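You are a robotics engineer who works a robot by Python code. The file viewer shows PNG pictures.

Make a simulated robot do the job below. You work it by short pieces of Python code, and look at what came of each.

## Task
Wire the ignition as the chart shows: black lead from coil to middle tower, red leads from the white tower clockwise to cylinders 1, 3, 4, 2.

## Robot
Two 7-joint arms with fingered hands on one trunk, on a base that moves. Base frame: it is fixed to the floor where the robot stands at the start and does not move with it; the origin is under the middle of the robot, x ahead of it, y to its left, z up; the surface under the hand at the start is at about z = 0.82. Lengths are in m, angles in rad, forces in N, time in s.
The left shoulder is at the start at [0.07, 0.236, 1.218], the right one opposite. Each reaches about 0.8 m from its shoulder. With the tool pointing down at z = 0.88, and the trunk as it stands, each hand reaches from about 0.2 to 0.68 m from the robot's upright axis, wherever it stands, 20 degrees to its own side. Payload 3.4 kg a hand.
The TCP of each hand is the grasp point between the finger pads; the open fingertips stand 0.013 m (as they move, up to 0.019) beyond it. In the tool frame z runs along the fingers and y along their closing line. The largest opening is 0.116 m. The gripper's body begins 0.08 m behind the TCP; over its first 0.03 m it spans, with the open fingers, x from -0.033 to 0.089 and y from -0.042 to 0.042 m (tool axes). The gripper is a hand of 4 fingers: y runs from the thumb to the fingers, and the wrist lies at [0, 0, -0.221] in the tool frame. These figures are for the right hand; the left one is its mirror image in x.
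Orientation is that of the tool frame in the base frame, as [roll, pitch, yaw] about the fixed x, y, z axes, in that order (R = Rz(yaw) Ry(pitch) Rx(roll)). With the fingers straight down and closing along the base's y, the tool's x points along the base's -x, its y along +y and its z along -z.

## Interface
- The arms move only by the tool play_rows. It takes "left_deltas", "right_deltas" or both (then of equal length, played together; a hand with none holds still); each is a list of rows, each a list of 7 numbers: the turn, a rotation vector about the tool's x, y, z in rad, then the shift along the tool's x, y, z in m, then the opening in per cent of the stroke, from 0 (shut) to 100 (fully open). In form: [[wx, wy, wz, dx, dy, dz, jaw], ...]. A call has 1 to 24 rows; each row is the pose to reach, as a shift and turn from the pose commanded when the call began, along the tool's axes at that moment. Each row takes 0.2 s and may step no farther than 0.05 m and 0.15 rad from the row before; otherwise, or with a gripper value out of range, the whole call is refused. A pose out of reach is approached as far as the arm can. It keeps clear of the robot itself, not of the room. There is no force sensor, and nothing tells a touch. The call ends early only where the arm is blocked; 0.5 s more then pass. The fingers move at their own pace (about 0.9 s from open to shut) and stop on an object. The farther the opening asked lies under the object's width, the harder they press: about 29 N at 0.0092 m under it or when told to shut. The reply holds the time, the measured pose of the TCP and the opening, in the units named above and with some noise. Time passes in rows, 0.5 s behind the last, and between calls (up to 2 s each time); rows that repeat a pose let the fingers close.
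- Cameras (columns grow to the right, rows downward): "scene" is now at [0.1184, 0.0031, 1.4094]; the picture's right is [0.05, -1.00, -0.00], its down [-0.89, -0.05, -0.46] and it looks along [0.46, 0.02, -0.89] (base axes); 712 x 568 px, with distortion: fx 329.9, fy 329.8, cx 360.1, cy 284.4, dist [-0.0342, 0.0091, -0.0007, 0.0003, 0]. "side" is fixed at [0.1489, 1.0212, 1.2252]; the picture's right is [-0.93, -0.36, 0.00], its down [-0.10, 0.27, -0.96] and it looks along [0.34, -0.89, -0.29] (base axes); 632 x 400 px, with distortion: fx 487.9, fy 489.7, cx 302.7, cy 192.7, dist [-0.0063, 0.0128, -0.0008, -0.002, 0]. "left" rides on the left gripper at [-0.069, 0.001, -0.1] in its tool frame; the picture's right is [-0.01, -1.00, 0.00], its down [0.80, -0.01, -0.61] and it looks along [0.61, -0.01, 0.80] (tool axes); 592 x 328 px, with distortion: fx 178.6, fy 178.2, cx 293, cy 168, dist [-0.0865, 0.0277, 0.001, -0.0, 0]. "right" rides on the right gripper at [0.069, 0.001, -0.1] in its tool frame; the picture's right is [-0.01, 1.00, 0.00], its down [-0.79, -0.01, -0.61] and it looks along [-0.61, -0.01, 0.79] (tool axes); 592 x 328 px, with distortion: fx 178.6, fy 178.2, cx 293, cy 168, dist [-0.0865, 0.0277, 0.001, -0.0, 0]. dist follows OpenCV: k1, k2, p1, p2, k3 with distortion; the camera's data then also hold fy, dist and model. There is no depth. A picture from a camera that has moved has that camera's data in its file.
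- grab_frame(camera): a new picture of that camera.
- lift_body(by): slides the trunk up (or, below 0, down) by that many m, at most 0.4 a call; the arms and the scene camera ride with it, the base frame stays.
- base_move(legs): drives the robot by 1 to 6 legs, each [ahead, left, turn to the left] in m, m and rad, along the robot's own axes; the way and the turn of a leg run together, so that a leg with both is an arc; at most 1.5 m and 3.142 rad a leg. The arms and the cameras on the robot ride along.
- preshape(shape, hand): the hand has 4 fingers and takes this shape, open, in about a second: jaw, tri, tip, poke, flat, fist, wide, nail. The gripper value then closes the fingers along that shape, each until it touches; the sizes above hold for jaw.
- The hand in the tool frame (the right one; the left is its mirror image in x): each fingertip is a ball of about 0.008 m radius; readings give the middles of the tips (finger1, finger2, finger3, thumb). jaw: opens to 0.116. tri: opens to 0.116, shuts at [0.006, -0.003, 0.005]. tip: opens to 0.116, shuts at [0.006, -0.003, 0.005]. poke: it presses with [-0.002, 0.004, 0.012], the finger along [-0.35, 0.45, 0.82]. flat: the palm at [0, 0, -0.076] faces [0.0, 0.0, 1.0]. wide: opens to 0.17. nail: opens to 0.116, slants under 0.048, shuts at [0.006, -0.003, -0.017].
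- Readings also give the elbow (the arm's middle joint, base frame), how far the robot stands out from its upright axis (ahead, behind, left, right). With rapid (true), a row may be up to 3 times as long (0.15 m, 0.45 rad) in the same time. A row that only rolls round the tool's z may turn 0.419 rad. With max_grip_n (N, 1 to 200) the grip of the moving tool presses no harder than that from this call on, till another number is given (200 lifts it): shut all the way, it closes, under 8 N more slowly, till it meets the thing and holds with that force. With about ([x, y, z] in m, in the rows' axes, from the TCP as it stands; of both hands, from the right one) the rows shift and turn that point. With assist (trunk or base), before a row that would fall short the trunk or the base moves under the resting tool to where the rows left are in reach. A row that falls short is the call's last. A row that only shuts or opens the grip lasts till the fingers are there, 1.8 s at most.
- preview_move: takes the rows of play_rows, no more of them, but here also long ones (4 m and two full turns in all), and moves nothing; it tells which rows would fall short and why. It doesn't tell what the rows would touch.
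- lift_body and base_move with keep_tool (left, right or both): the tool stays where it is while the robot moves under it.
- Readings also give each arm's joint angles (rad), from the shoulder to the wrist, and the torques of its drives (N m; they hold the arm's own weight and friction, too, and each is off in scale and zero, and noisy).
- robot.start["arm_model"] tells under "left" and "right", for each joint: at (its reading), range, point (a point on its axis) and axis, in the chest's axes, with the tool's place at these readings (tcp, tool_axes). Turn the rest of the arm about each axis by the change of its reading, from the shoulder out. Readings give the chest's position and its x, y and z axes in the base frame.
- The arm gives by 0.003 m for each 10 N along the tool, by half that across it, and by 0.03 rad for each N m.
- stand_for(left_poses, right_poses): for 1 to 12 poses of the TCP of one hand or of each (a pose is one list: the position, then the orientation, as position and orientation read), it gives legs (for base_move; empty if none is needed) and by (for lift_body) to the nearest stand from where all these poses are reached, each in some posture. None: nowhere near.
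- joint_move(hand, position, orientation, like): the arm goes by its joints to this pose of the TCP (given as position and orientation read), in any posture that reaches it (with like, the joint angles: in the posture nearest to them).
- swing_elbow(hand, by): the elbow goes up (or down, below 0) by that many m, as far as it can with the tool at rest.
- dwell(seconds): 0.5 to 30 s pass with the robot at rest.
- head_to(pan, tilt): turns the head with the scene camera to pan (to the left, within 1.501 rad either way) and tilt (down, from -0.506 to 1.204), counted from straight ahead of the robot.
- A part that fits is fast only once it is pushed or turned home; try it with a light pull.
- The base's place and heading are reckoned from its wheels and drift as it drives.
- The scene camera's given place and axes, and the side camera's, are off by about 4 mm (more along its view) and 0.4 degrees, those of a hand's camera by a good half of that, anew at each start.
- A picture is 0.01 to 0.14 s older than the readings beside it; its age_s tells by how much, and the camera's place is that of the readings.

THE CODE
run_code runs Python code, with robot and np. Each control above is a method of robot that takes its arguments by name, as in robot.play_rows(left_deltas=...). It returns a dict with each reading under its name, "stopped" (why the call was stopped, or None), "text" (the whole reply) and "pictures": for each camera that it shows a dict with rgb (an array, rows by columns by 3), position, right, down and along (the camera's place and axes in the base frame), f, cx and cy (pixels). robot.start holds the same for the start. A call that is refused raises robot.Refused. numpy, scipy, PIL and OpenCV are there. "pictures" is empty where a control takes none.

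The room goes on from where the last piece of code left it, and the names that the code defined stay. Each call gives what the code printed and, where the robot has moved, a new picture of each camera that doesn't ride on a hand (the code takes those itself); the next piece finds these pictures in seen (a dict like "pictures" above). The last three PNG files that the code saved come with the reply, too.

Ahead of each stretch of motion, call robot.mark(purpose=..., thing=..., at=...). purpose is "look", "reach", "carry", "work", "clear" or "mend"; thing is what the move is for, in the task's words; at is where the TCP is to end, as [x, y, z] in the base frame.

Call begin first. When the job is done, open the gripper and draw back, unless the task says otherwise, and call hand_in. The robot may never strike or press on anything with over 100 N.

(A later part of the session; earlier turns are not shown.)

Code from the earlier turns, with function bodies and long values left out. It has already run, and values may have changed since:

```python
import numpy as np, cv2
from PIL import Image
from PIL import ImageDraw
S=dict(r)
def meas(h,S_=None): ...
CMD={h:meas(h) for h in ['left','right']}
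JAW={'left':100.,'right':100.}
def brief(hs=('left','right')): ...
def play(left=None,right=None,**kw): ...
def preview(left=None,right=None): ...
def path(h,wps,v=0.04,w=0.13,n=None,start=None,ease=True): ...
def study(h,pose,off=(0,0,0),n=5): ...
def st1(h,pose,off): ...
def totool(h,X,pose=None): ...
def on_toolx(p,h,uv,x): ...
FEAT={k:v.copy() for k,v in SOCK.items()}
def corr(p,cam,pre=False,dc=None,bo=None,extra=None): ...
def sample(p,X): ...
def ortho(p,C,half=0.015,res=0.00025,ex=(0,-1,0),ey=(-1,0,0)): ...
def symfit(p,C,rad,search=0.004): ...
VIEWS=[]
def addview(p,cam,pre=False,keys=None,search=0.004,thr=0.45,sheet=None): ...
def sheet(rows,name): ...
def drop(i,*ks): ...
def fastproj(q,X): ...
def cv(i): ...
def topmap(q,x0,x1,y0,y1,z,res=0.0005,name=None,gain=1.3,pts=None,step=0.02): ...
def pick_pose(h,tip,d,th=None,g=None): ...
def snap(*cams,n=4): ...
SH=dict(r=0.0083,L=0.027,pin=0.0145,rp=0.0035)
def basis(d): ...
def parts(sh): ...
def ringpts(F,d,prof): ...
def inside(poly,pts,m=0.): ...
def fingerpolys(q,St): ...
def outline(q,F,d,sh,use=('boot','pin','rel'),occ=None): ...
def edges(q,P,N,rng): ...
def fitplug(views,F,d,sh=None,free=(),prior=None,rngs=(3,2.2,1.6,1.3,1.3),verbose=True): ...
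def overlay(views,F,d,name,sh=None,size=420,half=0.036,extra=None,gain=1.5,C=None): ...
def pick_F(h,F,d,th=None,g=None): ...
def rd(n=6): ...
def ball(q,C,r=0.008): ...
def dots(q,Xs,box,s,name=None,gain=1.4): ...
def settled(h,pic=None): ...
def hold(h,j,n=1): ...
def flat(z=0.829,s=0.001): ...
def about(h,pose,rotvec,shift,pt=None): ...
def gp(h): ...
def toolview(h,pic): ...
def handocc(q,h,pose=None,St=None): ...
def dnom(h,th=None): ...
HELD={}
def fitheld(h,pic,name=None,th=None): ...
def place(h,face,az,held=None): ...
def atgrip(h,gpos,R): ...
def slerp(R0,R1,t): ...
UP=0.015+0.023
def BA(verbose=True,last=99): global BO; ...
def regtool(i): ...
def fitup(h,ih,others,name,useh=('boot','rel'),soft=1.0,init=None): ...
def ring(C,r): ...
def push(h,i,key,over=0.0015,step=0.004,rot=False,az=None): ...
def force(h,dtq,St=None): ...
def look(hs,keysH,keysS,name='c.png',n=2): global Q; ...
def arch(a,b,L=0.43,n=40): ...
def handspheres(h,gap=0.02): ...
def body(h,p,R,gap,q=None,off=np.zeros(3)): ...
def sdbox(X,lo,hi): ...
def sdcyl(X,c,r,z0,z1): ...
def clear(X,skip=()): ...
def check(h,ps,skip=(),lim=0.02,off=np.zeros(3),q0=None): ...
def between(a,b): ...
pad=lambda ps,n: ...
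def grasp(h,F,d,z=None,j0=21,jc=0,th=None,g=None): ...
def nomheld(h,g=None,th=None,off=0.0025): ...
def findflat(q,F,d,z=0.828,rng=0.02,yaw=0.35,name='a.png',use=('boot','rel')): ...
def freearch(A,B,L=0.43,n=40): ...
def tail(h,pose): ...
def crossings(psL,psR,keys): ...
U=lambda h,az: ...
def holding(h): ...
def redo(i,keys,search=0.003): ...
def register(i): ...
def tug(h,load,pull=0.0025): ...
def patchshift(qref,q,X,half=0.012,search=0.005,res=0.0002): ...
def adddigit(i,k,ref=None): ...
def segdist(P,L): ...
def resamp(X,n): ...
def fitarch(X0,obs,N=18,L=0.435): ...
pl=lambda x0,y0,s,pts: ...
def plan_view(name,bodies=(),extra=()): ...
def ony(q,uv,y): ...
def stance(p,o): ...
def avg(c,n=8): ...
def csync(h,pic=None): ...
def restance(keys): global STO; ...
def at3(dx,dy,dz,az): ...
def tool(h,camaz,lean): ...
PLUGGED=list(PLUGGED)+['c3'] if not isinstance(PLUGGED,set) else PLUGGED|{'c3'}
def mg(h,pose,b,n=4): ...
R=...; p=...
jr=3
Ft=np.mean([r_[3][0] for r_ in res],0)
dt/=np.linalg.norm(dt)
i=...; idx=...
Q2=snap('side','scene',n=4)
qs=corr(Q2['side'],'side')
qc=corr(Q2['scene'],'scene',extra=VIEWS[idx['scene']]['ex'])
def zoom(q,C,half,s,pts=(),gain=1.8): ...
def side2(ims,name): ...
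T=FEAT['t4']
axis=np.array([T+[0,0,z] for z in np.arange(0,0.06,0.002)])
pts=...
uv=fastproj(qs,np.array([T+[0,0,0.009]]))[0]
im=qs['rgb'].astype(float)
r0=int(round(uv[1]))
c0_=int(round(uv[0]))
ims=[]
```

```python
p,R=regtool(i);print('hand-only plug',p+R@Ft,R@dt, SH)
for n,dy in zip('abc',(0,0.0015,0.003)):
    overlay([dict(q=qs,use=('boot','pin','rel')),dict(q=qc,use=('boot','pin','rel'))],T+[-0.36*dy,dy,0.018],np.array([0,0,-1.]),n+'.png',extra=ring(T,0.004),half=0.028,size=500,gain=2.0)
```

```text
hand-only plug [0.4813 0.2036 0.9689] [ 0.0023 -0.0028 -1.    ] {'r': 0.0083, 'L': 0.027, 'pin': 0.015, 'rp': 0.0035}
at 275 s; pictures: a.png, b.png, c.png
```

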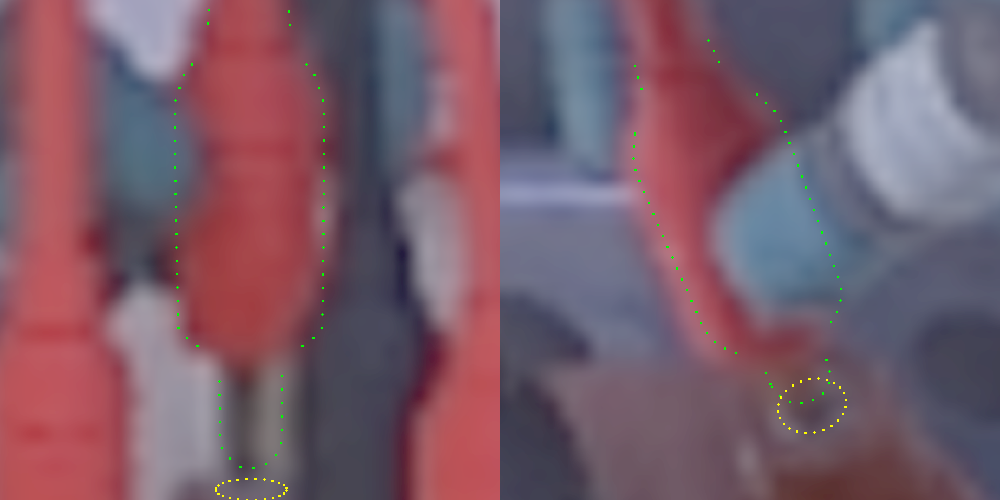

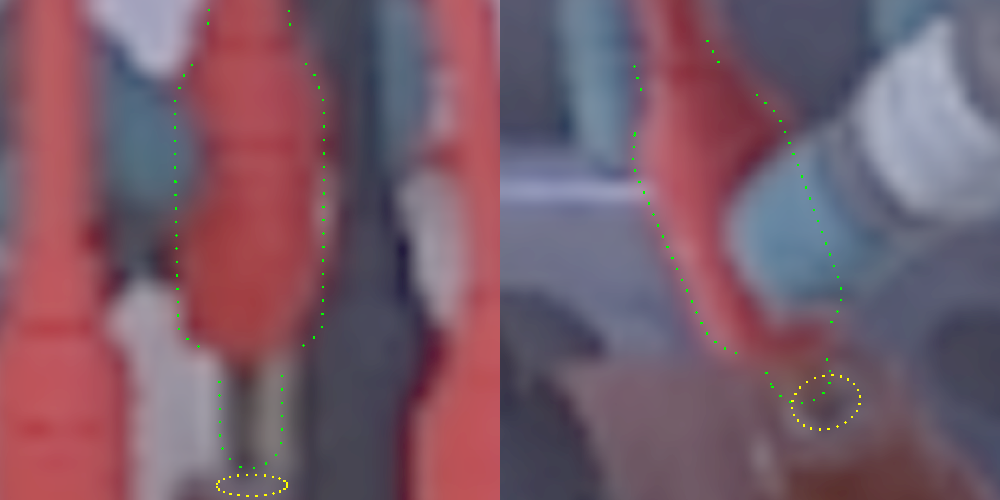

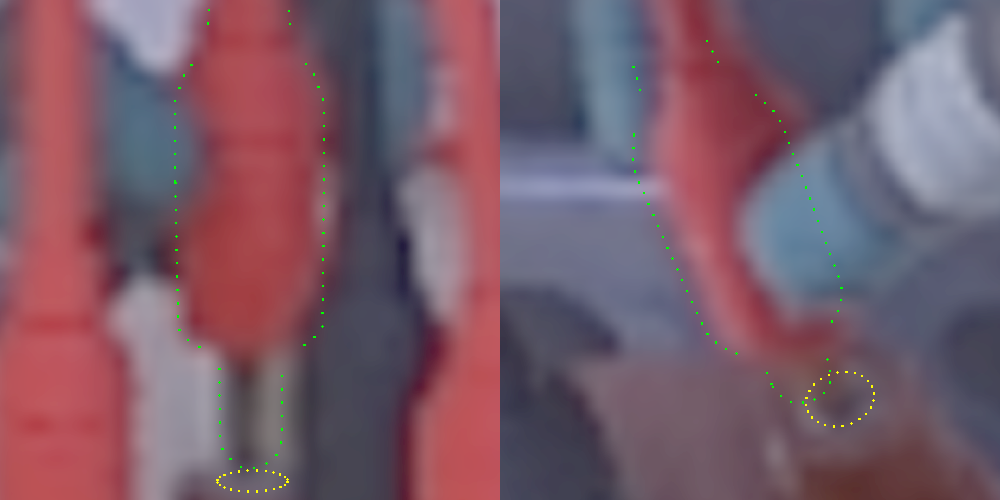

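```python
F2,d2=HELD['left'];dm=(d2+dt)/np.linalg.norm(d2+dt);HELD['left']=((F2+Ft)/2,dm)
JAW['left']=0
ps=push('left',i,'t4',over=0.0085)
print([np.round(p[0],4) for p in ps])
z0=meas('left')[0][2];tq=np.array(S['left_joint torques'])
robot.mark(purpose='work',thing='press red lead 4 into tower 4',at=[float(x) for x in ps[-1][0]])
r=play(left=ps);brief(['left'])
print('down',(z0-meas('left')[0][2])*1e3,force('left',np.array(S['left_joint torques'])-tq))
Q=snap('left','scene','side',n=1)
qs=corr(Q['side'],'side');qc=corr(Q['scene'],'scene')
vs2=[dict(q=corr(Q['left'],'left'),use=('boot','rel')),dict(q=qs,use=('boot','rel')),dict(q=qc,use=('boot','rel'))]
overlay(vs2,FEAT['t4'],np.array([0,0,-1.]),'b.png')
```

```text
[array([0.4951, 0.1914, 0.9842]), array([0.4951, 0.1914, 0.983 ]), array([0.4951, 0.1914, 0.9794]), array([0.4951, 0.1914, 0.9758]), array([0.4951, 0.1914, 0.9723]), array([0.4952, 0.1914, 0.9687]), array([0.4952, 0.1914, 0.9651]), array([0.4952, 0.1914, 0.9615]), array([0.4952, 0.1914, 0.958 ]), array([0.4952, 0.1914, 0.958 ])]
left p [0.495  0.1908 0.9641] err mm [-0.2 -0.6  6.1] rot [0.008 0.003 0.002] gap 0.0115 q [1.649, 0.201, -1.995, 0.995, -1.262, 1.88, -1.548] elb [0.3502, 0.2828, 1.2276]
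t 277.0 chest [0.011, 0.0192, 1.2175] stopped None
down 20.600000000000062 (array([-1.9,  1.4, 19.7]), array([-0.06, -0.02, -0.11, -0.37,  0.06,  0.  , -0.01]))
at 279 s; pictures: scene, side, b.png
```

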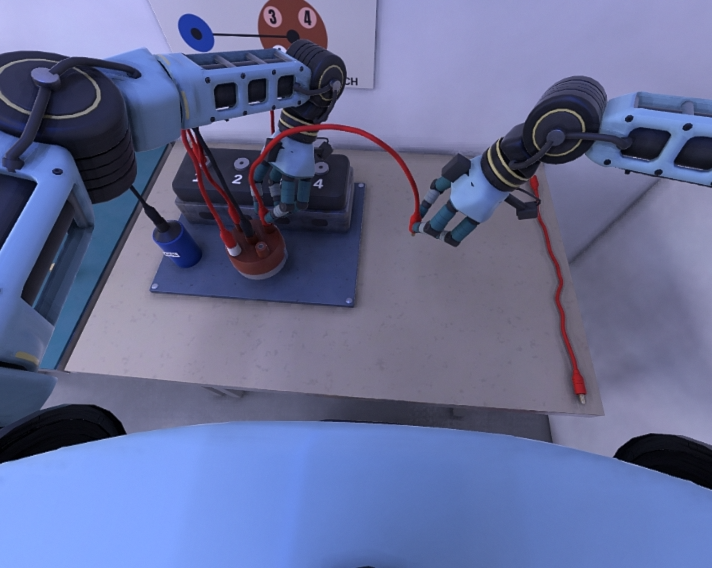

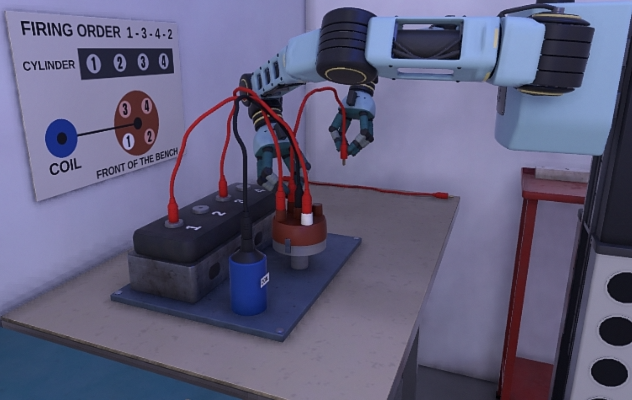

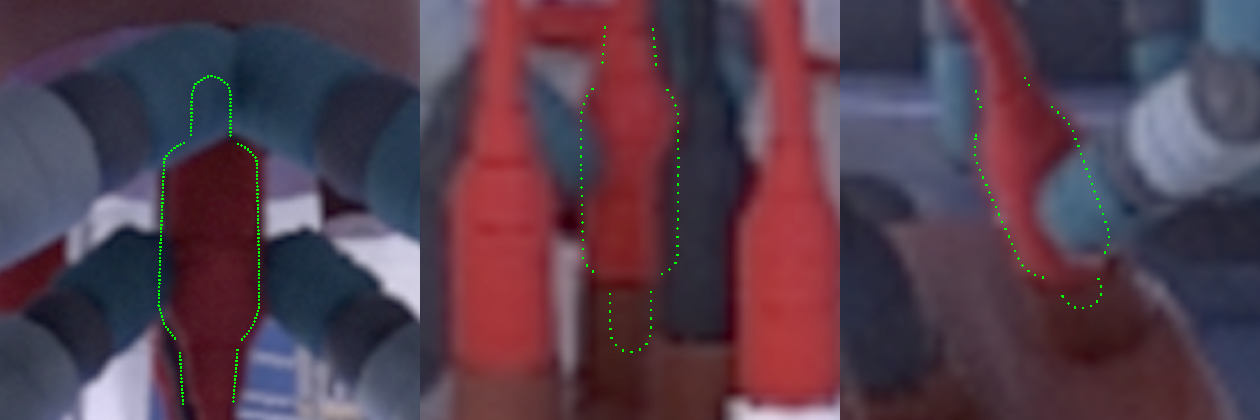

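```python
robot.mark(purpose='work',thing='light pull on red lead 4 at tower 4',at=[float(x) for x in CMD['left'][0]+[0,0,0.0105]])
tug('left',0.0082)
Q=snap('side','scene',n=1)
qs=corr(Q['side'],'side');qc=corr(Q['scene'],'scene')
overlay([dict(q=qs,use=('boot','rel')),dict(q=qc,use=('boot','rel'))],FEAT['t4'],np.array([0,0,-1.]),'b.png')
PLUGGED.append('t4')
pL0,RL0=CMD['left'];st=(pL0-[0,0,0.002],RL0,21)
wL=[(st[0]-RL0[:,2]*0.045,RL0,21),(*atgrip('left',[0.535,0.155,1.09],tool('left',-35,20)),21),(*atgrip('left',[0.51,0.18,1.215],tool('left',5,0)),22),(*atgrip('left',[0.42,0.31,1.235],tool('left',55,-5)),24)]
psL=[st,st]+path('left',wL,start=st,v=0.042)
uR=-112
hR=place('right',FEAT['c4']+[0,0,UP],uR)
pr=path('right',[(*atgrip('right',[0.56,0.03,1.015],U('right',-106)),jr),(*hR,jr)],v=0.03)
psR=hold('right',jr,len(psL)-5)+pr
n=max(len(psL),len(psR));a=check('left',pad(psL,n),skip=('t4',));b=check('right',pad(psR,n));between(a,b)
print(preview(pad(psL,n),pad(psR,n)))
print(preview(None,pr+[place('right',FEAT['c4']-[0,0,0.008],uR)+(0,)]))
```

```text
tug: hand rose 2.5 mm of 10.7 force change [ -1.3  -2.6 -27.4]
left 23 rows; margin 0.03 {'arch3': (0.005, 'finger', 5)}
right 23 rows; margin 0.4 {}
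arms apart [0.17 0.17 0.16 0.15 0.15 0.16 0.17 0.18 0.2  0.21 0.22 0.23 0.25 0.26 0.26 0.27 0.27 0.28 0.3  0.28 0.26 0.25 0.23]
every row is in reach
left fingertips at the last pose, as now bent (base frame): [[0.436, 0.342, 1.244], [0.408, 0.317, 1.236], [0.429, 0.302, 1.236], [0.445, 0.336, 1.243]]
right fingertips at the last pose, as now bent (base frame): [[0.606, 0.093, 0.994], [0.613, 0.128, 1.009], [0.637, 0.119, 1.009], [0.616, 0.089, 0.994]]
right hand would fall short: row 9 (row 9: the arm would meet the other arm; short by 0.013 m and 0.017 rad; another posture of the arm reaches the last pose; with assist the robot looks for a place from which the rows are in reach)
right fingertips at the last pose, as now bent (base frame): [[0.606, 0.093, 0.948], [0.613, 0.128, 0.963], [0.637, 0.119, 0.963], [0.617, 0.089, 0.948]]
at 283 s; pictures: scene, side, b.png
```

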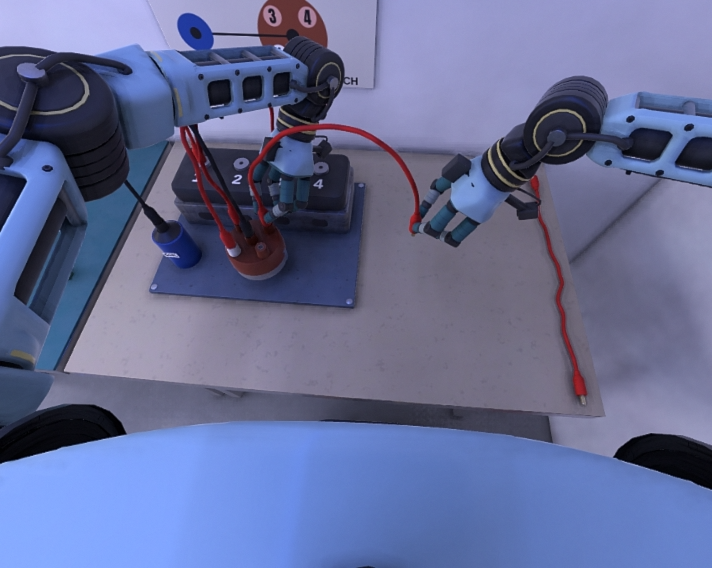

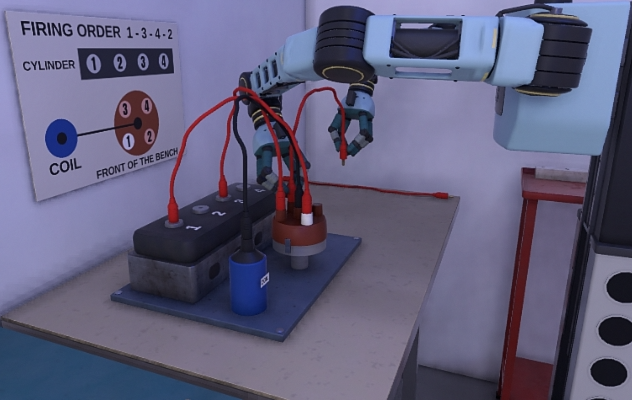

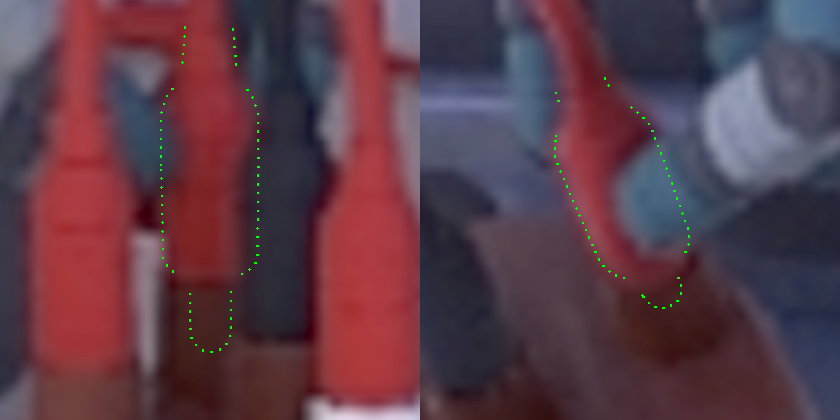

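```python
wL[1]=(*atgrip('left',[0.533,0.145,1.09],tool('left',-35,20)),21);wL[2]=(*atgrip('left',[0.51,0.17,1.215],tool('left',5,0)),22)
psL=[st,st]+path('left',wL,start=st,v=0.042)
psR=hold('right',jr,len(psL)-5)+pr
n=max(len(psL),len(psR));a=check('left',pad(psL,n),skip=('t4',))
t=preview(pad(psL,n),pad(psR,n));print(t[:60])
if t.startswith('every row'):
    k=len(psL)-5
    robot.mark(purpose='clear',thing='red lead 4, plug in tower 4',at=[float(x) for x in psL[k-1][0]])
    r=play(left=psL[:k])
    robot.mark(purpose='carry',thing='red lead 4 to cylinder 4',at=[float(x) for x in hR[0]])
    r=play(left=psL[k:],right=psR[k:]);brief()
    print(holding('right'))
    Q=snap('right','scene','side',n=1)
    Image.fromarray(np.uint8(np.clip(Q['right']['rgb'],0,255))).resize((1184,656),Image.LANCZOS).save('a.png')
```

```text
left 23 rows; margin 0.03 {'arch3': (0.015, 'finger', 5)}
every row is in reach
left fingertips at the last pose, as n
left p [0.43   0.3266 1.2424] err mm [-0.1  1.6  0.5] rot [ 0.001  0.    -0.001] gap 0.0271 q [2.459, 1.026, -1.894, 1.737, -1.145, 1.944, 0.082] elb [0.189, 0.4759, 1.3408]
right p [0.6192 0.1051 1.0041] err mm [-0.7 -0.5  4.3] rot [ 0.004 -0.005  0.004] gap 0.0071 q [1.653, 0.021, -1.806, 0.878, -1.176, 1.007, 1.152] elb [0.3536, -0.1918, 1.2354]
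t 292.6 chest [0.0156, 0.0219, 1.2199] stopped None
True
at 293 s; pictures: scene, side, a.png
```

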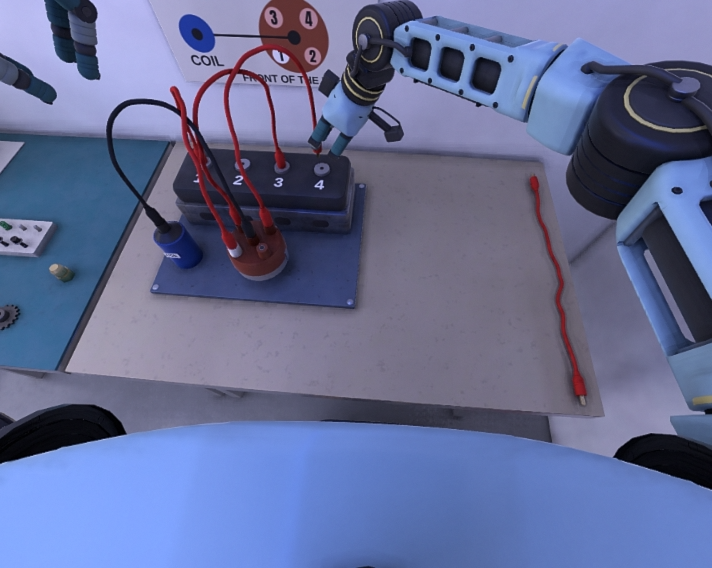

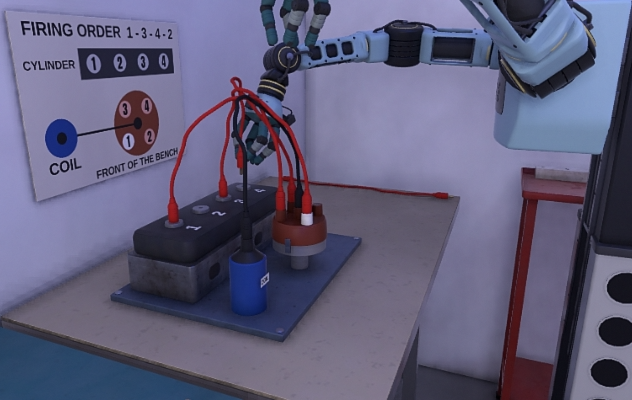

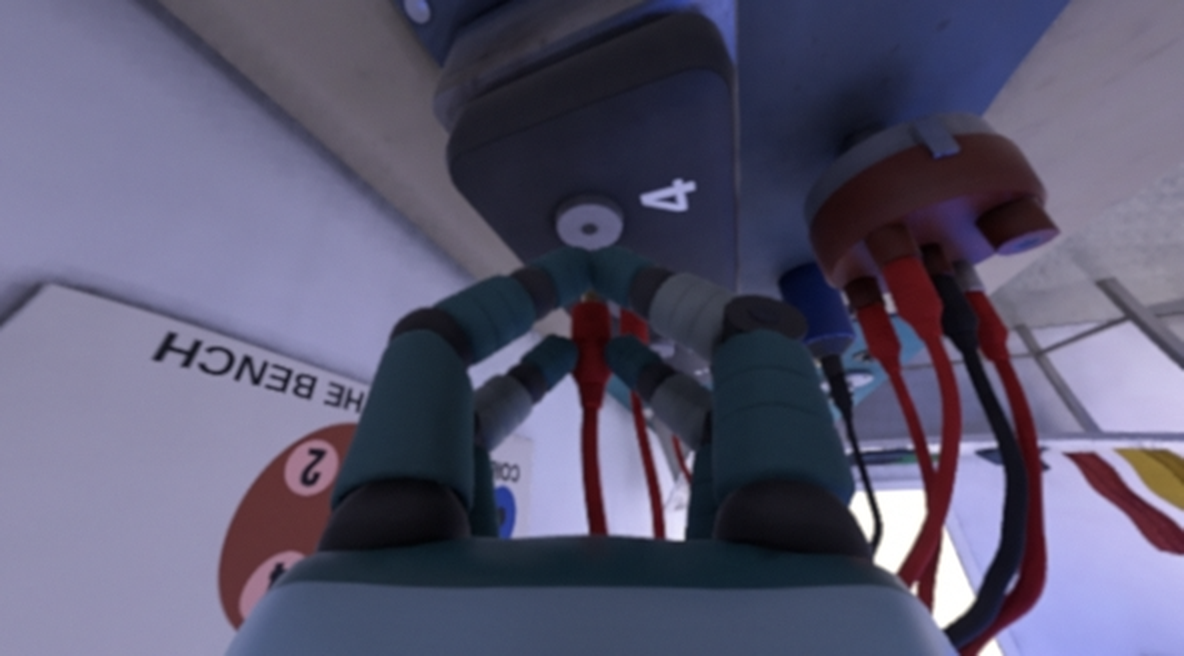

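```python
idx=look(['right'],{'right':['c4','sBR']},['t2','c4','sFR','sFL','sBR'],name='c.png',n=2)
i=idx['right'];adddigit(i,'d4');register(i)
oth=[(corr(Q['side'],'side'),('pin',),1),(cv(idx['scene']),('boot','pin','rel'),1)]
res=[]
for th in (21,26,31):
    nomheld('right',0.0215,np.radians(th),off=0.0015)
    F,d,vs=fitup('right',i,oth,None,soft=2.0);res.append((F,d,vs,HELD['right']))
overlay(res[1][2],res[1][0],res[1][1],'b.png',extra=ring(FEAT['c4'],0.004))
overlay(res[0][2],res[0][0],res[0][1],'a.png',extra=ring(FEAT['c4'],0.004))
```

```text
66 right ex [ 0.3 -0.1 -0.   0.1  0.1  0. ] {'c4': 0.0}
67 scene ex [-0.1  0.1 -0.  -0.2 -0.2 -0.1] {'t2': 0.6, 'c4': 0.3, 'sFR': 1.5, 'sFL': 0.1, 'sBR': 0.5}
d4 ncc 0.99 [-0.2  0.2  0. ]
66 right ex [ 0.3 -0.4  0.5  0.   0.3 -0.5] {'c4': 0.4, 'd4': 0.4}
F [0.6281 0.1293 0.9856] d [ 0.0044  0.0022 -1.    ] sd [0.16 0.27 0.33 0.01 0.04] rms 0.55 {}
right g 0.0253 off-axis [ 5.7  0.3 -2.9] theta 26.5 side 0.2 tip [0.6281 0.1294 0.9706]
F [0.6281 0.1294 0.9856] d [ 0.     -0.0094 -1.    ] sd [0.16 0.28 0.34 0.01 0.04] rms 0.54 {}
right g 0.0253 off-axis [ 6.   0.3 -3.1] theta 27.2 side 0.2 tip [0.6281 0.1292 0.9706]
F [0.6267 0.1259 0.9865] d [-0.1568 -0.4007 -0.9027] sd [0.22 0.43 0.26 0.01 0.03] rms 0.79 {}
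right g 0.0208 off-axis [  7.9   0.3 -10.2] theta 52.2 side 0.2 tip [0.6243 0.1199 0.973 ]
at 293 s; pictures: c.png, b.png, a.png
```

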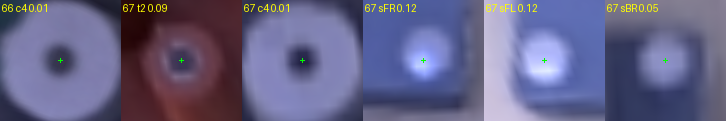

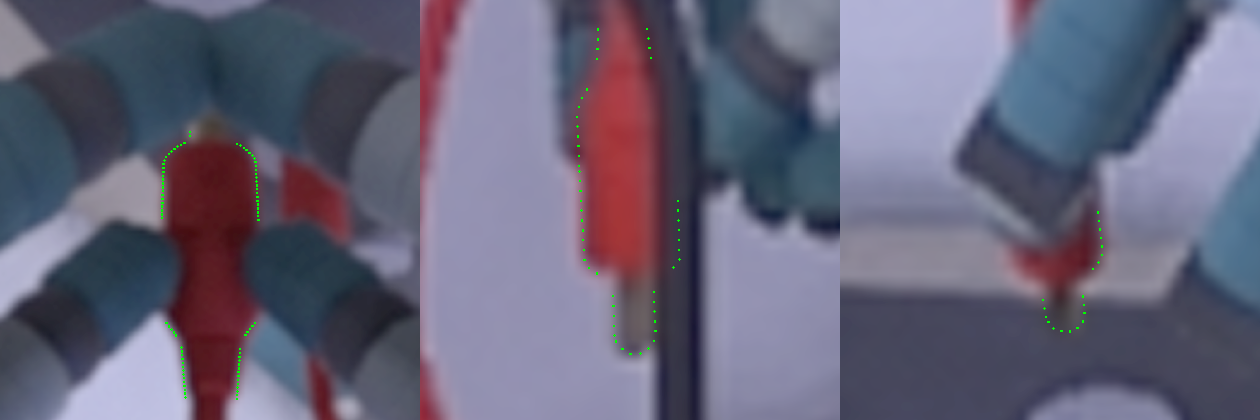

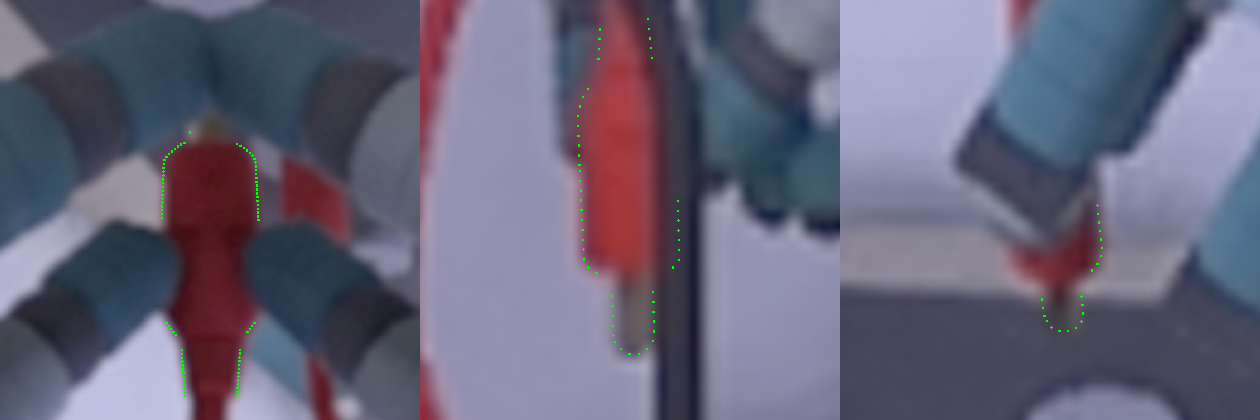

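```python
print(S['right_fingertips'])
HELD['right']=res[1][3];CMD['right']=regtool(i)
h2=place('right',FEAT['c4']+[0,0,0.019],uR)
ps=path('right',[(*h2,jr)],v=0.008)
check('right',ps+[(h2[0]-[0,0,0.021],h2[1],jr)],skip=('c4',))
robot.mark(purpose='carry',thing='red lead 4 to cylinder 4',at=[float(x) for x in h2[0]])
r=play(right=ps);brief(['right']);print(S['right_fingertips'])
idx=look(['right'],{'right':['sBR']},['t2','c2','sFR','sFL','sBR'][0:1]+['sFR','sFL','sBR'],name='c.png',n=1)
i=idx['right'];adddigit(i,'d4');register(i)
oth=[(corr(Q['side'],'side'),('pin',),1),(cv(idx['scene']),('boot','pin','rel'),1)]
F,d,vs=fitup('right',i,oth,None,soft=4.0)
overlay(vs,F,d,'b.png',extra=ring(FEAT['c4'],0.004))
print(F,d,FEAT['c4'])
```

```text
[[0.0188, 0.0056, 0.0013], [-0.0192, 0.013, 0.0039], [-0.019, -0.0118, 0.0041], [0.0188, -0.0054, 0.0018]]
right 4 rows; margin 0.44 {'engine': (0.004, 'finger', 3)}
right p [0.6183 0.1011 0.9824] err mm [ 0.  -0.7 -0.7] rot [0.001 0.006 0.   ] gap 0.007 q [1.614, 0.04, -1.817, 0.894, -1.187, 0.965, 1.14] elb [0.3548, -0.2019, 1.2247]
t 294.0 chest [0.0156, 0.022, 1.2199] stopped None
[[0.0188, 0.0056, 0.0013], [-0.0192, 0.013, 0.0039], [-0.019, -0.0118, 0.0041], [0.0188, -0.0054, 0.0018]]
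68 right ex [ 0.3 -0.2 -0.   0.1  0.1  0.2] {'sBR': 0.1}
69 scene ex [-0.2  0.1 -0.  -0.1 -0.2 -0.2] {'t2': 0.4, 'sFR': 1.5, 'sFL': 0.1, 'sBR': 0.5}
d4 ncc 0.99 [-0.2 -0.4  0. ]
68 right ex [ 0.1  0.1 -0.   0.2 -0.1  0.7] {'sBR': 0.4, 'd4': 0.1}
F [0.6281 0.1269 0.9629] d [ 0.0102  0.0136 -0.9999] sd [0.27 0.54 0.5  0.01 0.05] rms 0.61 {}
right g 0.0255 off-axis [ 7.1  0.4 -3.5] theta 26.2 side -0.2 tip [0.6283 0.1271 0.9479]
[0.6281 0.1269 0.9629] [ 0.0102  0.0136 -0.9999] [0.627  0.1254 0.9443]
at 294 s; pictures: scene, side, c.png, b.png
```

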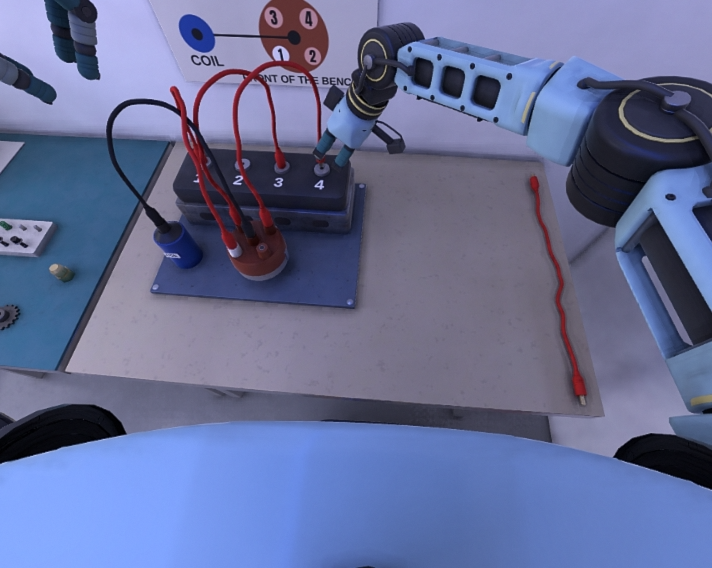

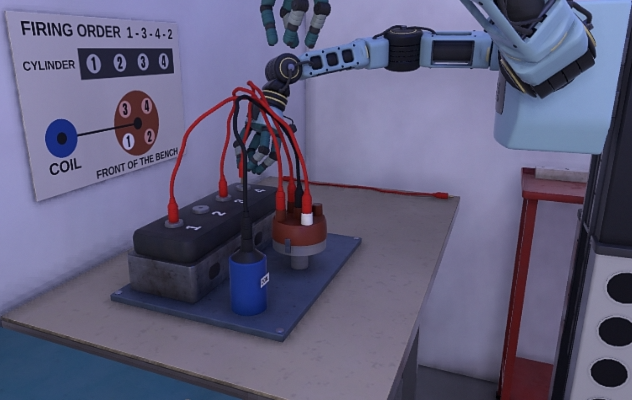

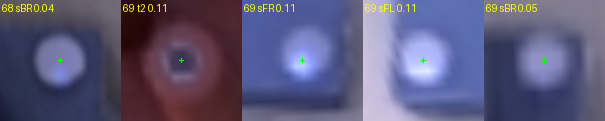

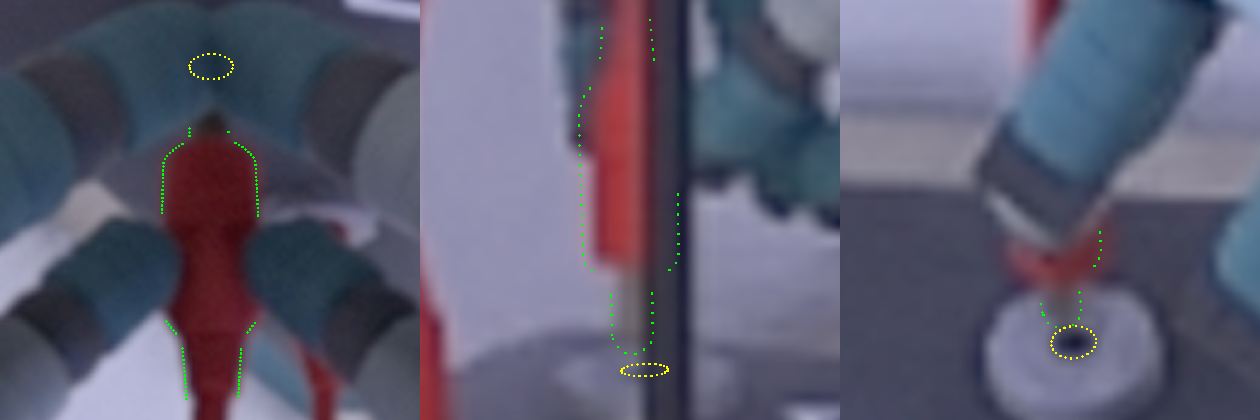

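```python
F2,d2=HELD['right'];Ft,dt=res[1][3];dm=(d2+dt)/np.linalg.norm(d2+dt);HELD['right']=((F2+Ft)/2,dm)
p,R=regtool(i);print(p+R@HELD['right'][0],R@dm)
ps=push('right',i,'c4',over=0.008)
ps=[(p,R,jr if k<4 else 0) for k,(p,R,j) in enumerate(ps)]
print([np.round(p[0],4) for p in ps])
z0=meas('right')[0][2];tq=np.array(S['right_joint torques'])
robot.mark(purpose='work',thing='press red lead 4 into cylinder 4',at=[float(x) for x in ps[-1][0]])
r=play(right=ps);brief(['right']);print(S['right_fingertips'])
print('down',(z0-meas('right')[0][2])*1e3,force('right',np.array(S['right_joint torques'])-tq))
Q=snap('right','scene','side',n=1)
qs=corr(Q['side'],'side');qc=corr(Q['scene'],'scene')
vs2=[dict(q=corr(Q['right'],'right'),use=('boot','rel')),dict(q=qs,use=('boot','rel')),dict(q=qc,use=('boot','rel'))]
overlay(vs2,FEAT['c4'],np.array([0,0,-1.]),'b.png')
```

```text
[0.6277 0.1261 0.9629] [ 0.004   0.0065 -1.    ]
[array([0.6178, 0.101 , 0.9822]), array([0.6178, 0.101 , 0.9807]), array([0.6178, 0.101 , 0.9772]), array([0.6178, 0.101 , 0.9737]), array([0.6178, 0.101 , 0.9702]), array([0.6178, 0.101 , 0.9667]), array([0.6178, 0.101 , 0.9632]), array([0.6178, 0.101 , 0.9597]), array([0.6178, 0.101 , 0.9562]), array([0.6178, 0.101 , 0.9562])]
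right p [0.6153 0.0997 0.9641] err mm [-2.5 -1.3  7.9] rot [ 0.014 -0.008 -0.001] gap 0.0079 q [1.574, 0.04, -1.826, 0.89, -1.201, 0.922, 1.127] elb [0.3574, -0.1996, 1.2137]
t 296.5 chest [0.0101, 0.0191, 1.22] stopped None
[[0.019, 0.0059, 0.001], [-0.0184, 0.0095, 0.0026], [-0.0192, -0.0109, 0.0045], [0.0183, -0.0039, 0.0013]]
down 18.300000000000093 (array([-1.2, -1.9, 13.4]), array([ 0.13, -0.06,  0.29,  0.44, -0.25,  0.02, -0.04]))
at 298 s; pictures: scene, side, b.png
```

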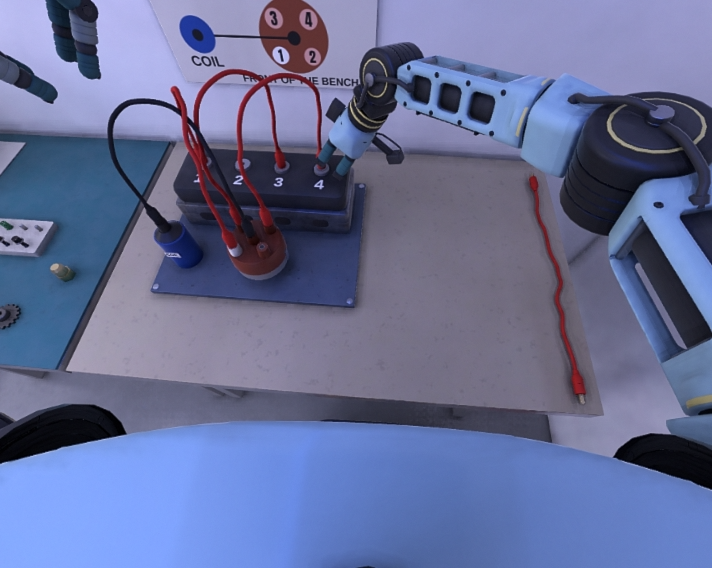

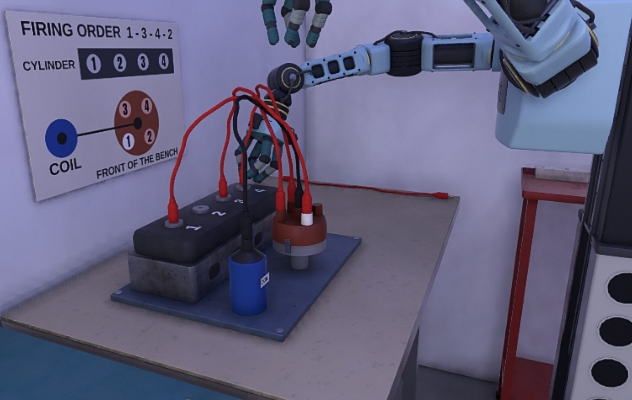

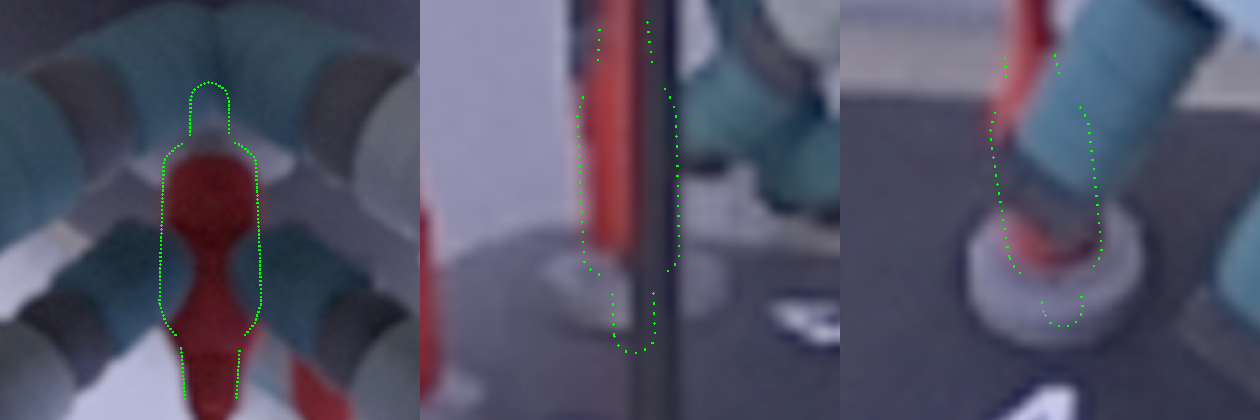

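```python
idx=look(['right'],{'right':['sBR']},['t2','sFR','sFL','sBR'],name=None,n=1)
i=idx['right'];adddigit(i,'d4');register(i)
p,R=regtool(i);print('tool',p,'meas',meas('right')[0])
Fw=FEAT['c4']+[0,0,0.0035];init=(R.T@(Fw-p),R.T@np.array([0,0,-1.]))
oth=[(cv(idx['scene']),('boot','rel'),1)]
F,d,vs=fitup('right',i,oth,None,soft=20.0,init=init)
overlay(vs+[dict(q=corr(Q['side'],'side'))],F,d,'b.png',extra=ring(FEAT['c4'],0.004))
g0=p+R@(gp('right')+[0,0,-0.0015]);print('grip point rel. to socket',(g0-FEAT['c4'])*1e3, S['right_fingertips'])
```

```text
70 right ex [ 0.2  0.2  0.2 -0.2  0.1  0. ] {'sBR': 0.1}
71 scene ex [-0.1  0.1  0.  -0.1 -0.2 -0.2] {'t2': 0.4, 'sFR': 1.4, 'sFL': 0.3, 'sBR': 0.5}
d4 ncc 0.42 [-4.2 -0.6  0. ]
70 right ex [ 0.2  0.2  0.2 -0.2  0.1  0. ] {'sBR': 0.1}
tool [0.6171 0.1008 0.9641] meas [0.6153 0.0997 0.9641]
F [0.6266 0.1258 0.9474] d [ 0.0126  0.0548 -0.9984] sd [0.29 0.65 0.3  0.01 0.02] rms 0.44 {}
right g 0.0228 off-axis [ 6.5  0.6 -3. ] theta 24.8 side 0.7 tip [0.6268 0.1267 0.9324]
grip point rel. to socket [-3.8759 -7.2571 25.5461] [[0.019, 0.0059, 0.001], [-0.0184, 0.0095, 0.0026], [-0.0192, -0.0109, 0.0045], [0.0183, -0.0039, 0.0013]]
at 301 s; pictures: b.png
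```

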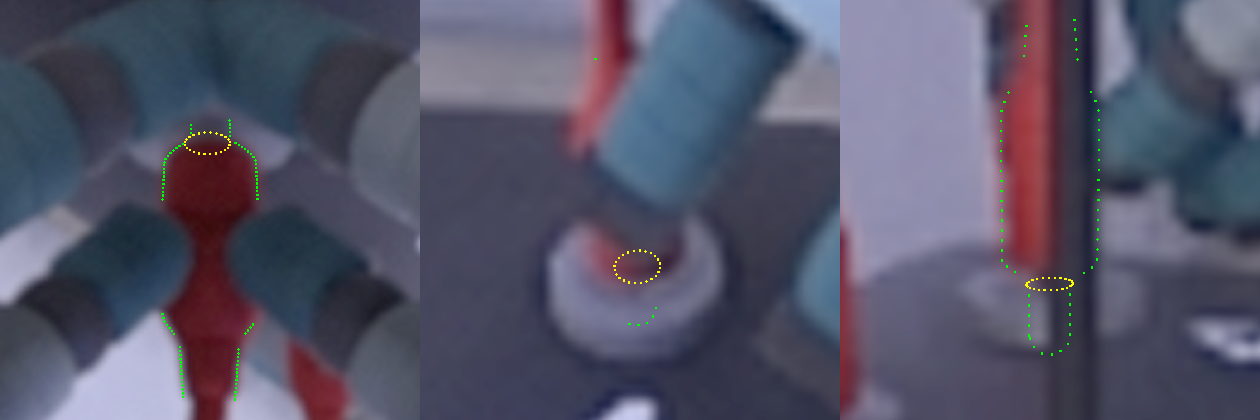

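```python
pc,Rc=CMD['right'];gq=gp('right')+[0,0,-0.0015]
uvec=np.array([np.cos(np.radians(uR)),np.sin(np.radians(uR)),0])
pn=FEAT['c4']+[0,0,0.0031+0.023]-uvec*0.0005-Rc@gq
pu=pc+[0,0,0.007];print(pu,pn,(pn-pu)*1e3)
ps=[(pu,Rc,0),(pu,Rc,19),((pu+pn)/2,Rc,19),(pn,Rc,19),(pn,Rc,19),(pn,Rc,0),(pn,Rc,0)]
robot.mark(purpose='mend',thing='grip red lead 4 anew at cylinder 4',at=[float(x) for x in pn])
r=play(right=ps);brief(['right']);print(S['right_fingertips'])
Q=snap('right','scene','side',n=1)
qs=corr(Q['side'],'side');qc=corr(Q['scene'],'scene')
vs2=[dict(q=corr(Q['right'],'right'),use=('boot','rel')),dict(q=qs,use=('boot','rel')),dict(q=qc,use=('boot','rel'))]
overlay(vs2,FEAT['c4']+[0,0,0.003],np.array([0,0,-1.]),'b.png')
```

```text
[0.6178 0.101  0.9632] [0.6212 0.1084 0.9649] [3.3557 7.3773 1.7691]
right p [0.6198 0.1089 0.9636] err mm [-1.4  0.5 -1.3] rot [0.    0.002 0.   ] gap 0.0024 q [1.571, -0.005, -1.82, 0.826, -1.194, 0.951, 1.115] elb [0.3541, -0.1848, 1.2102]
t 305.3 chest [0.0149, 0.0219, 1.2212] stopped None
[[0.019, 0.0061, 0.0039], [-0.0192, 0.0129, 0.0041], [-0.019, -0.0129, 0.0041], [0.0189, -0.0036, 0.0029]]
at 305 s; pictures: scene, side, b.png
```

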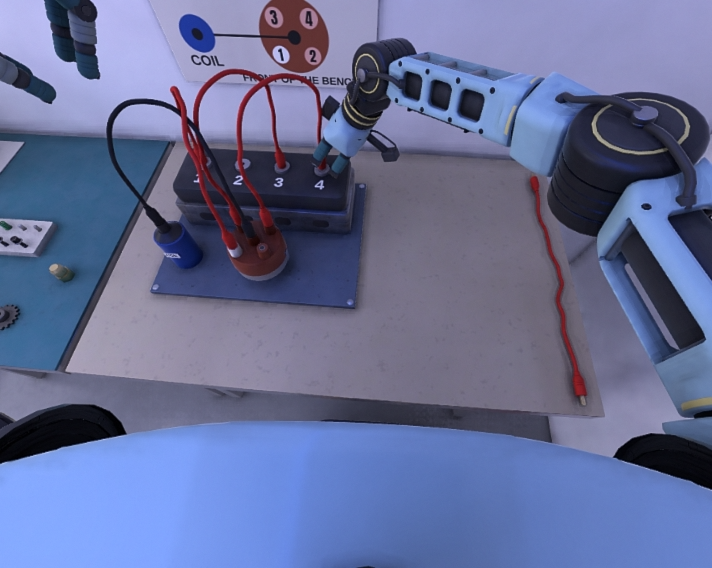

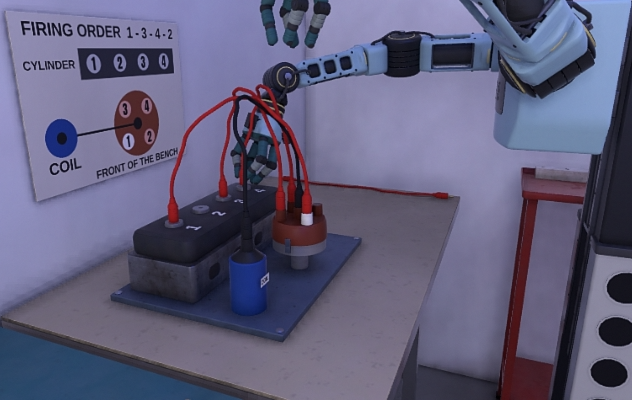

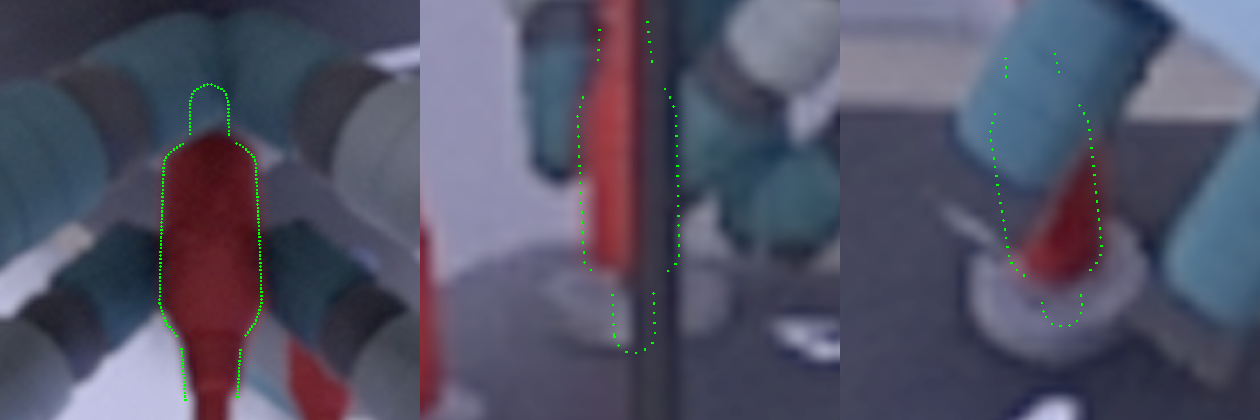

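```python
ps=[(pn-[0,0,z],Rc,0) for z in (0.0035,0.007,0.0105,0.014,0.014)]
z0=meas('right')[0][2];tq=np.array(S['right_joint torques'])
robot.mark(purpose='work',thing='press red lead 4 into cylinder 4',at=[float(x) for x in ps[-1][0]])
r=play(right=ps);brief(['right']);print(S['right_fingertips'])
print('down',(z0-meas('right')[0][2])*1e3,force('right',np.array(S['right_joint torques'])-tq))
Q=snap('right','scene','side',n=1)
qs=corr(Q['side'],'side');qc=corr(Q['scene'],'scene')
vs2=[dict(q=corr(Q['right'],'right'),use=('boot','rel')),dict(q=qs,use=('boot','rel')),dict(q=qc,use=('boot','rel'))]
overlay(vs2,FEAT['c4'],np.array([0,0,-1.]),'b.png')
```

```text
right p [0.6198 0.1092 0.9595] err mm [-1.4  0.8  8.6] rot [ 0.015 -0.007  0.001] gap 0.0028 q [1.553, -0.007, -1.815, 0.81, -1.192, 0.932, 1.094] elb [0.3519, -0.1856, 1.2067]
t 306.4 chest [0.0106, 0.0209, 1.22] stopped None
[[0.019, 0.0061, 0.0039], [-0.0192, 0.0129, 0.0041], [-0.019, -0.0129, 0.0041], [0.0189, -0.0036, 0.0029]]
down 4.0999999999999925 (array([-2. ,  0.1, 17.8]), array([ 0.36, -0.37,  0.62,  0.64, -0.51,  0.07, -0.05]))
at 306 s; pictures: scene, side, b.png
```

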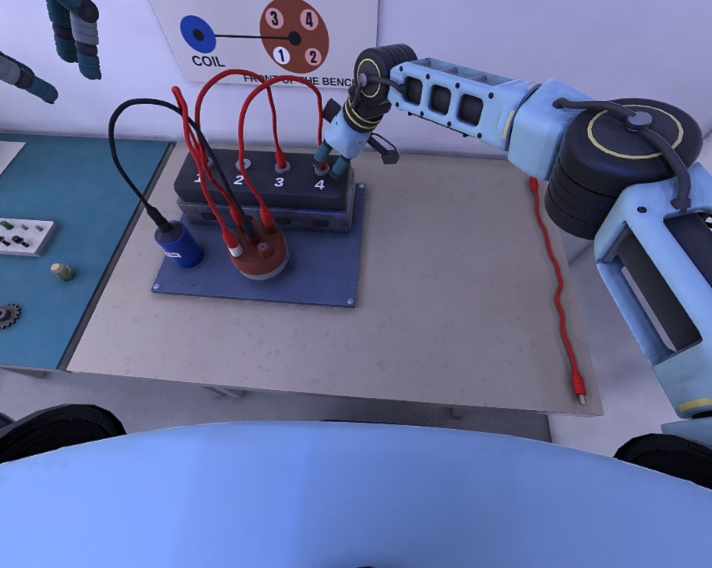

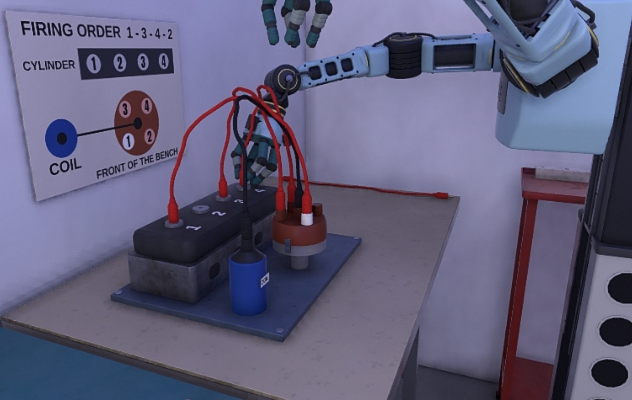

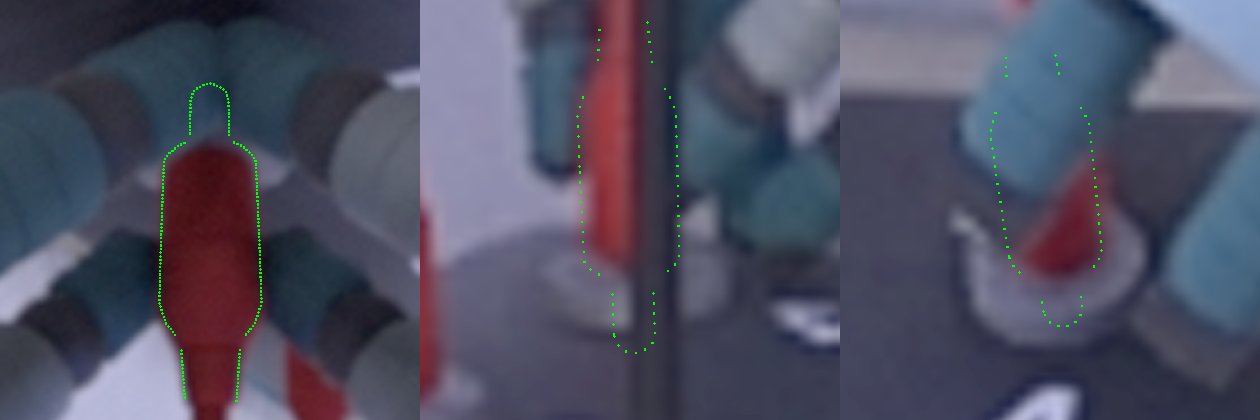

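```python
Q=snap('side','right',n=4)
qs=corr(Q['side'],'side')
ims=[]
for k in ('c3','c4'):
    T=FEAT[k];ims.append(zoom(qs,T+[0,0,0.015],18,18,[(ring(T,0.0083),'lime'),(ring(T+[0,0,0.027],0.0083),'lime')],gain=1.8))
side2(ims,'a.png')
for k in ('c3','c4'):
    uv=fastproj(qs,np.array([FEAT[k]]))[0];im=qs['rgb'].astype(float);c_=int(round(uv[0]));r_=int(round(uv[1]))
    red=(im[...,0]-0.5*(im[...,1]+im[...,2]));print(k,uv);print(np.c_[np.arange(r_-4,r_+5),red[r_-4:r_+5,c_-4:c_+1].round()])
    print(np.c_[np.arange(r_-4,r_+5),im[r_-4:r_+5,c_-4:c_+1,1].round()])
qr=corr(Q['right'],'right')
Image.fromarray(np.uint8(np.clip(Q['right']['rgb'][100:220,235:355]*1.6,0,255))).resize((960,960),Image.BICUBIC).save('b.png')
p,R=meas('right');print(np.array(S['right_fingertips'])@R.T+p)
```

```text
c3 [222.9665 195.609 ]
[[192.  58.  86. 100. 105. 104.]
 [193.  52.  82.  98. 101. 100.]
 [194.  46.  76.  91.  96.  94.]
 [195.  36.  62.  80.  84.  84.]
 [196.  20.  42.  56.  61.  60.]
 [197.   3.  15.  24.  28.  28.]
 [198.  -6.  -2.   1.   2.   2.]
 [199.  -7.  -7.  -7.  -7.  -8.]
 [200.  -8.  -7.  -8.  -8.  -9.]]
[[192.  30.  23.  23.  24.  22.]
 [193.  32.  22.  22.  23.  22.]
 [194.  35.  20.  22.  21.  21.]
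 [195.  39.  19.  17.  17.  17.]
 [196.  55.  27.  20.  19.  18.]
 [197.  60.  53.  49.  41.  33.]
 [198.  68.  63.  64.  67.  59.]
 [199.  66.  67.  74.  80.  74.]
 [200.  66.  67.  74.  79.  72.]]
c4 [242.7302 185.6157]
[[182.  32.  65.  78.  62.  29.]
 [183.  28.  60.  74.  58.  25.]
 [184.  22.  48.  60.  49.  22.]
 [185.   8.  26.  38.  31.  13.]
 [186.  -4.   4.  11.  10.   3.]
 [187.  -9.  -6.  -4.  -4.  -4.]
 [188.  -8.  -9.  -8.  -7.  -6.]
 [189.  -6.  -7.  -6.  -6.  -6.]
 [190.  -6.  -6.  -6.  -6.  -5.]]
[[182.  60.  21.  24.  29.  17.]
 [183.  39.  20.  23.  30.  19.]
 [184.  42.  22.  22.  29.  19.]
 [185.  59.  43.  27.  26.  21.]
 [186.  59.  57.  52.  32.  21.]
 [187.  63.  60.  58.  54.  24.]
 [188.  66.  66.  71.  70.  24.]
 [189.  59.  63.  74.  77.  26.]
 [190.  50.  56.  72.  76.  26.]]
[[0.6086 0.0976 0.9471]
 [0.6148 0.1315 0.9649]
 [0.6387 0.1218 0.9649]
 [0.6175 0.0936 0.9481]]
at 306 s; pictures: a.png, b.png
```

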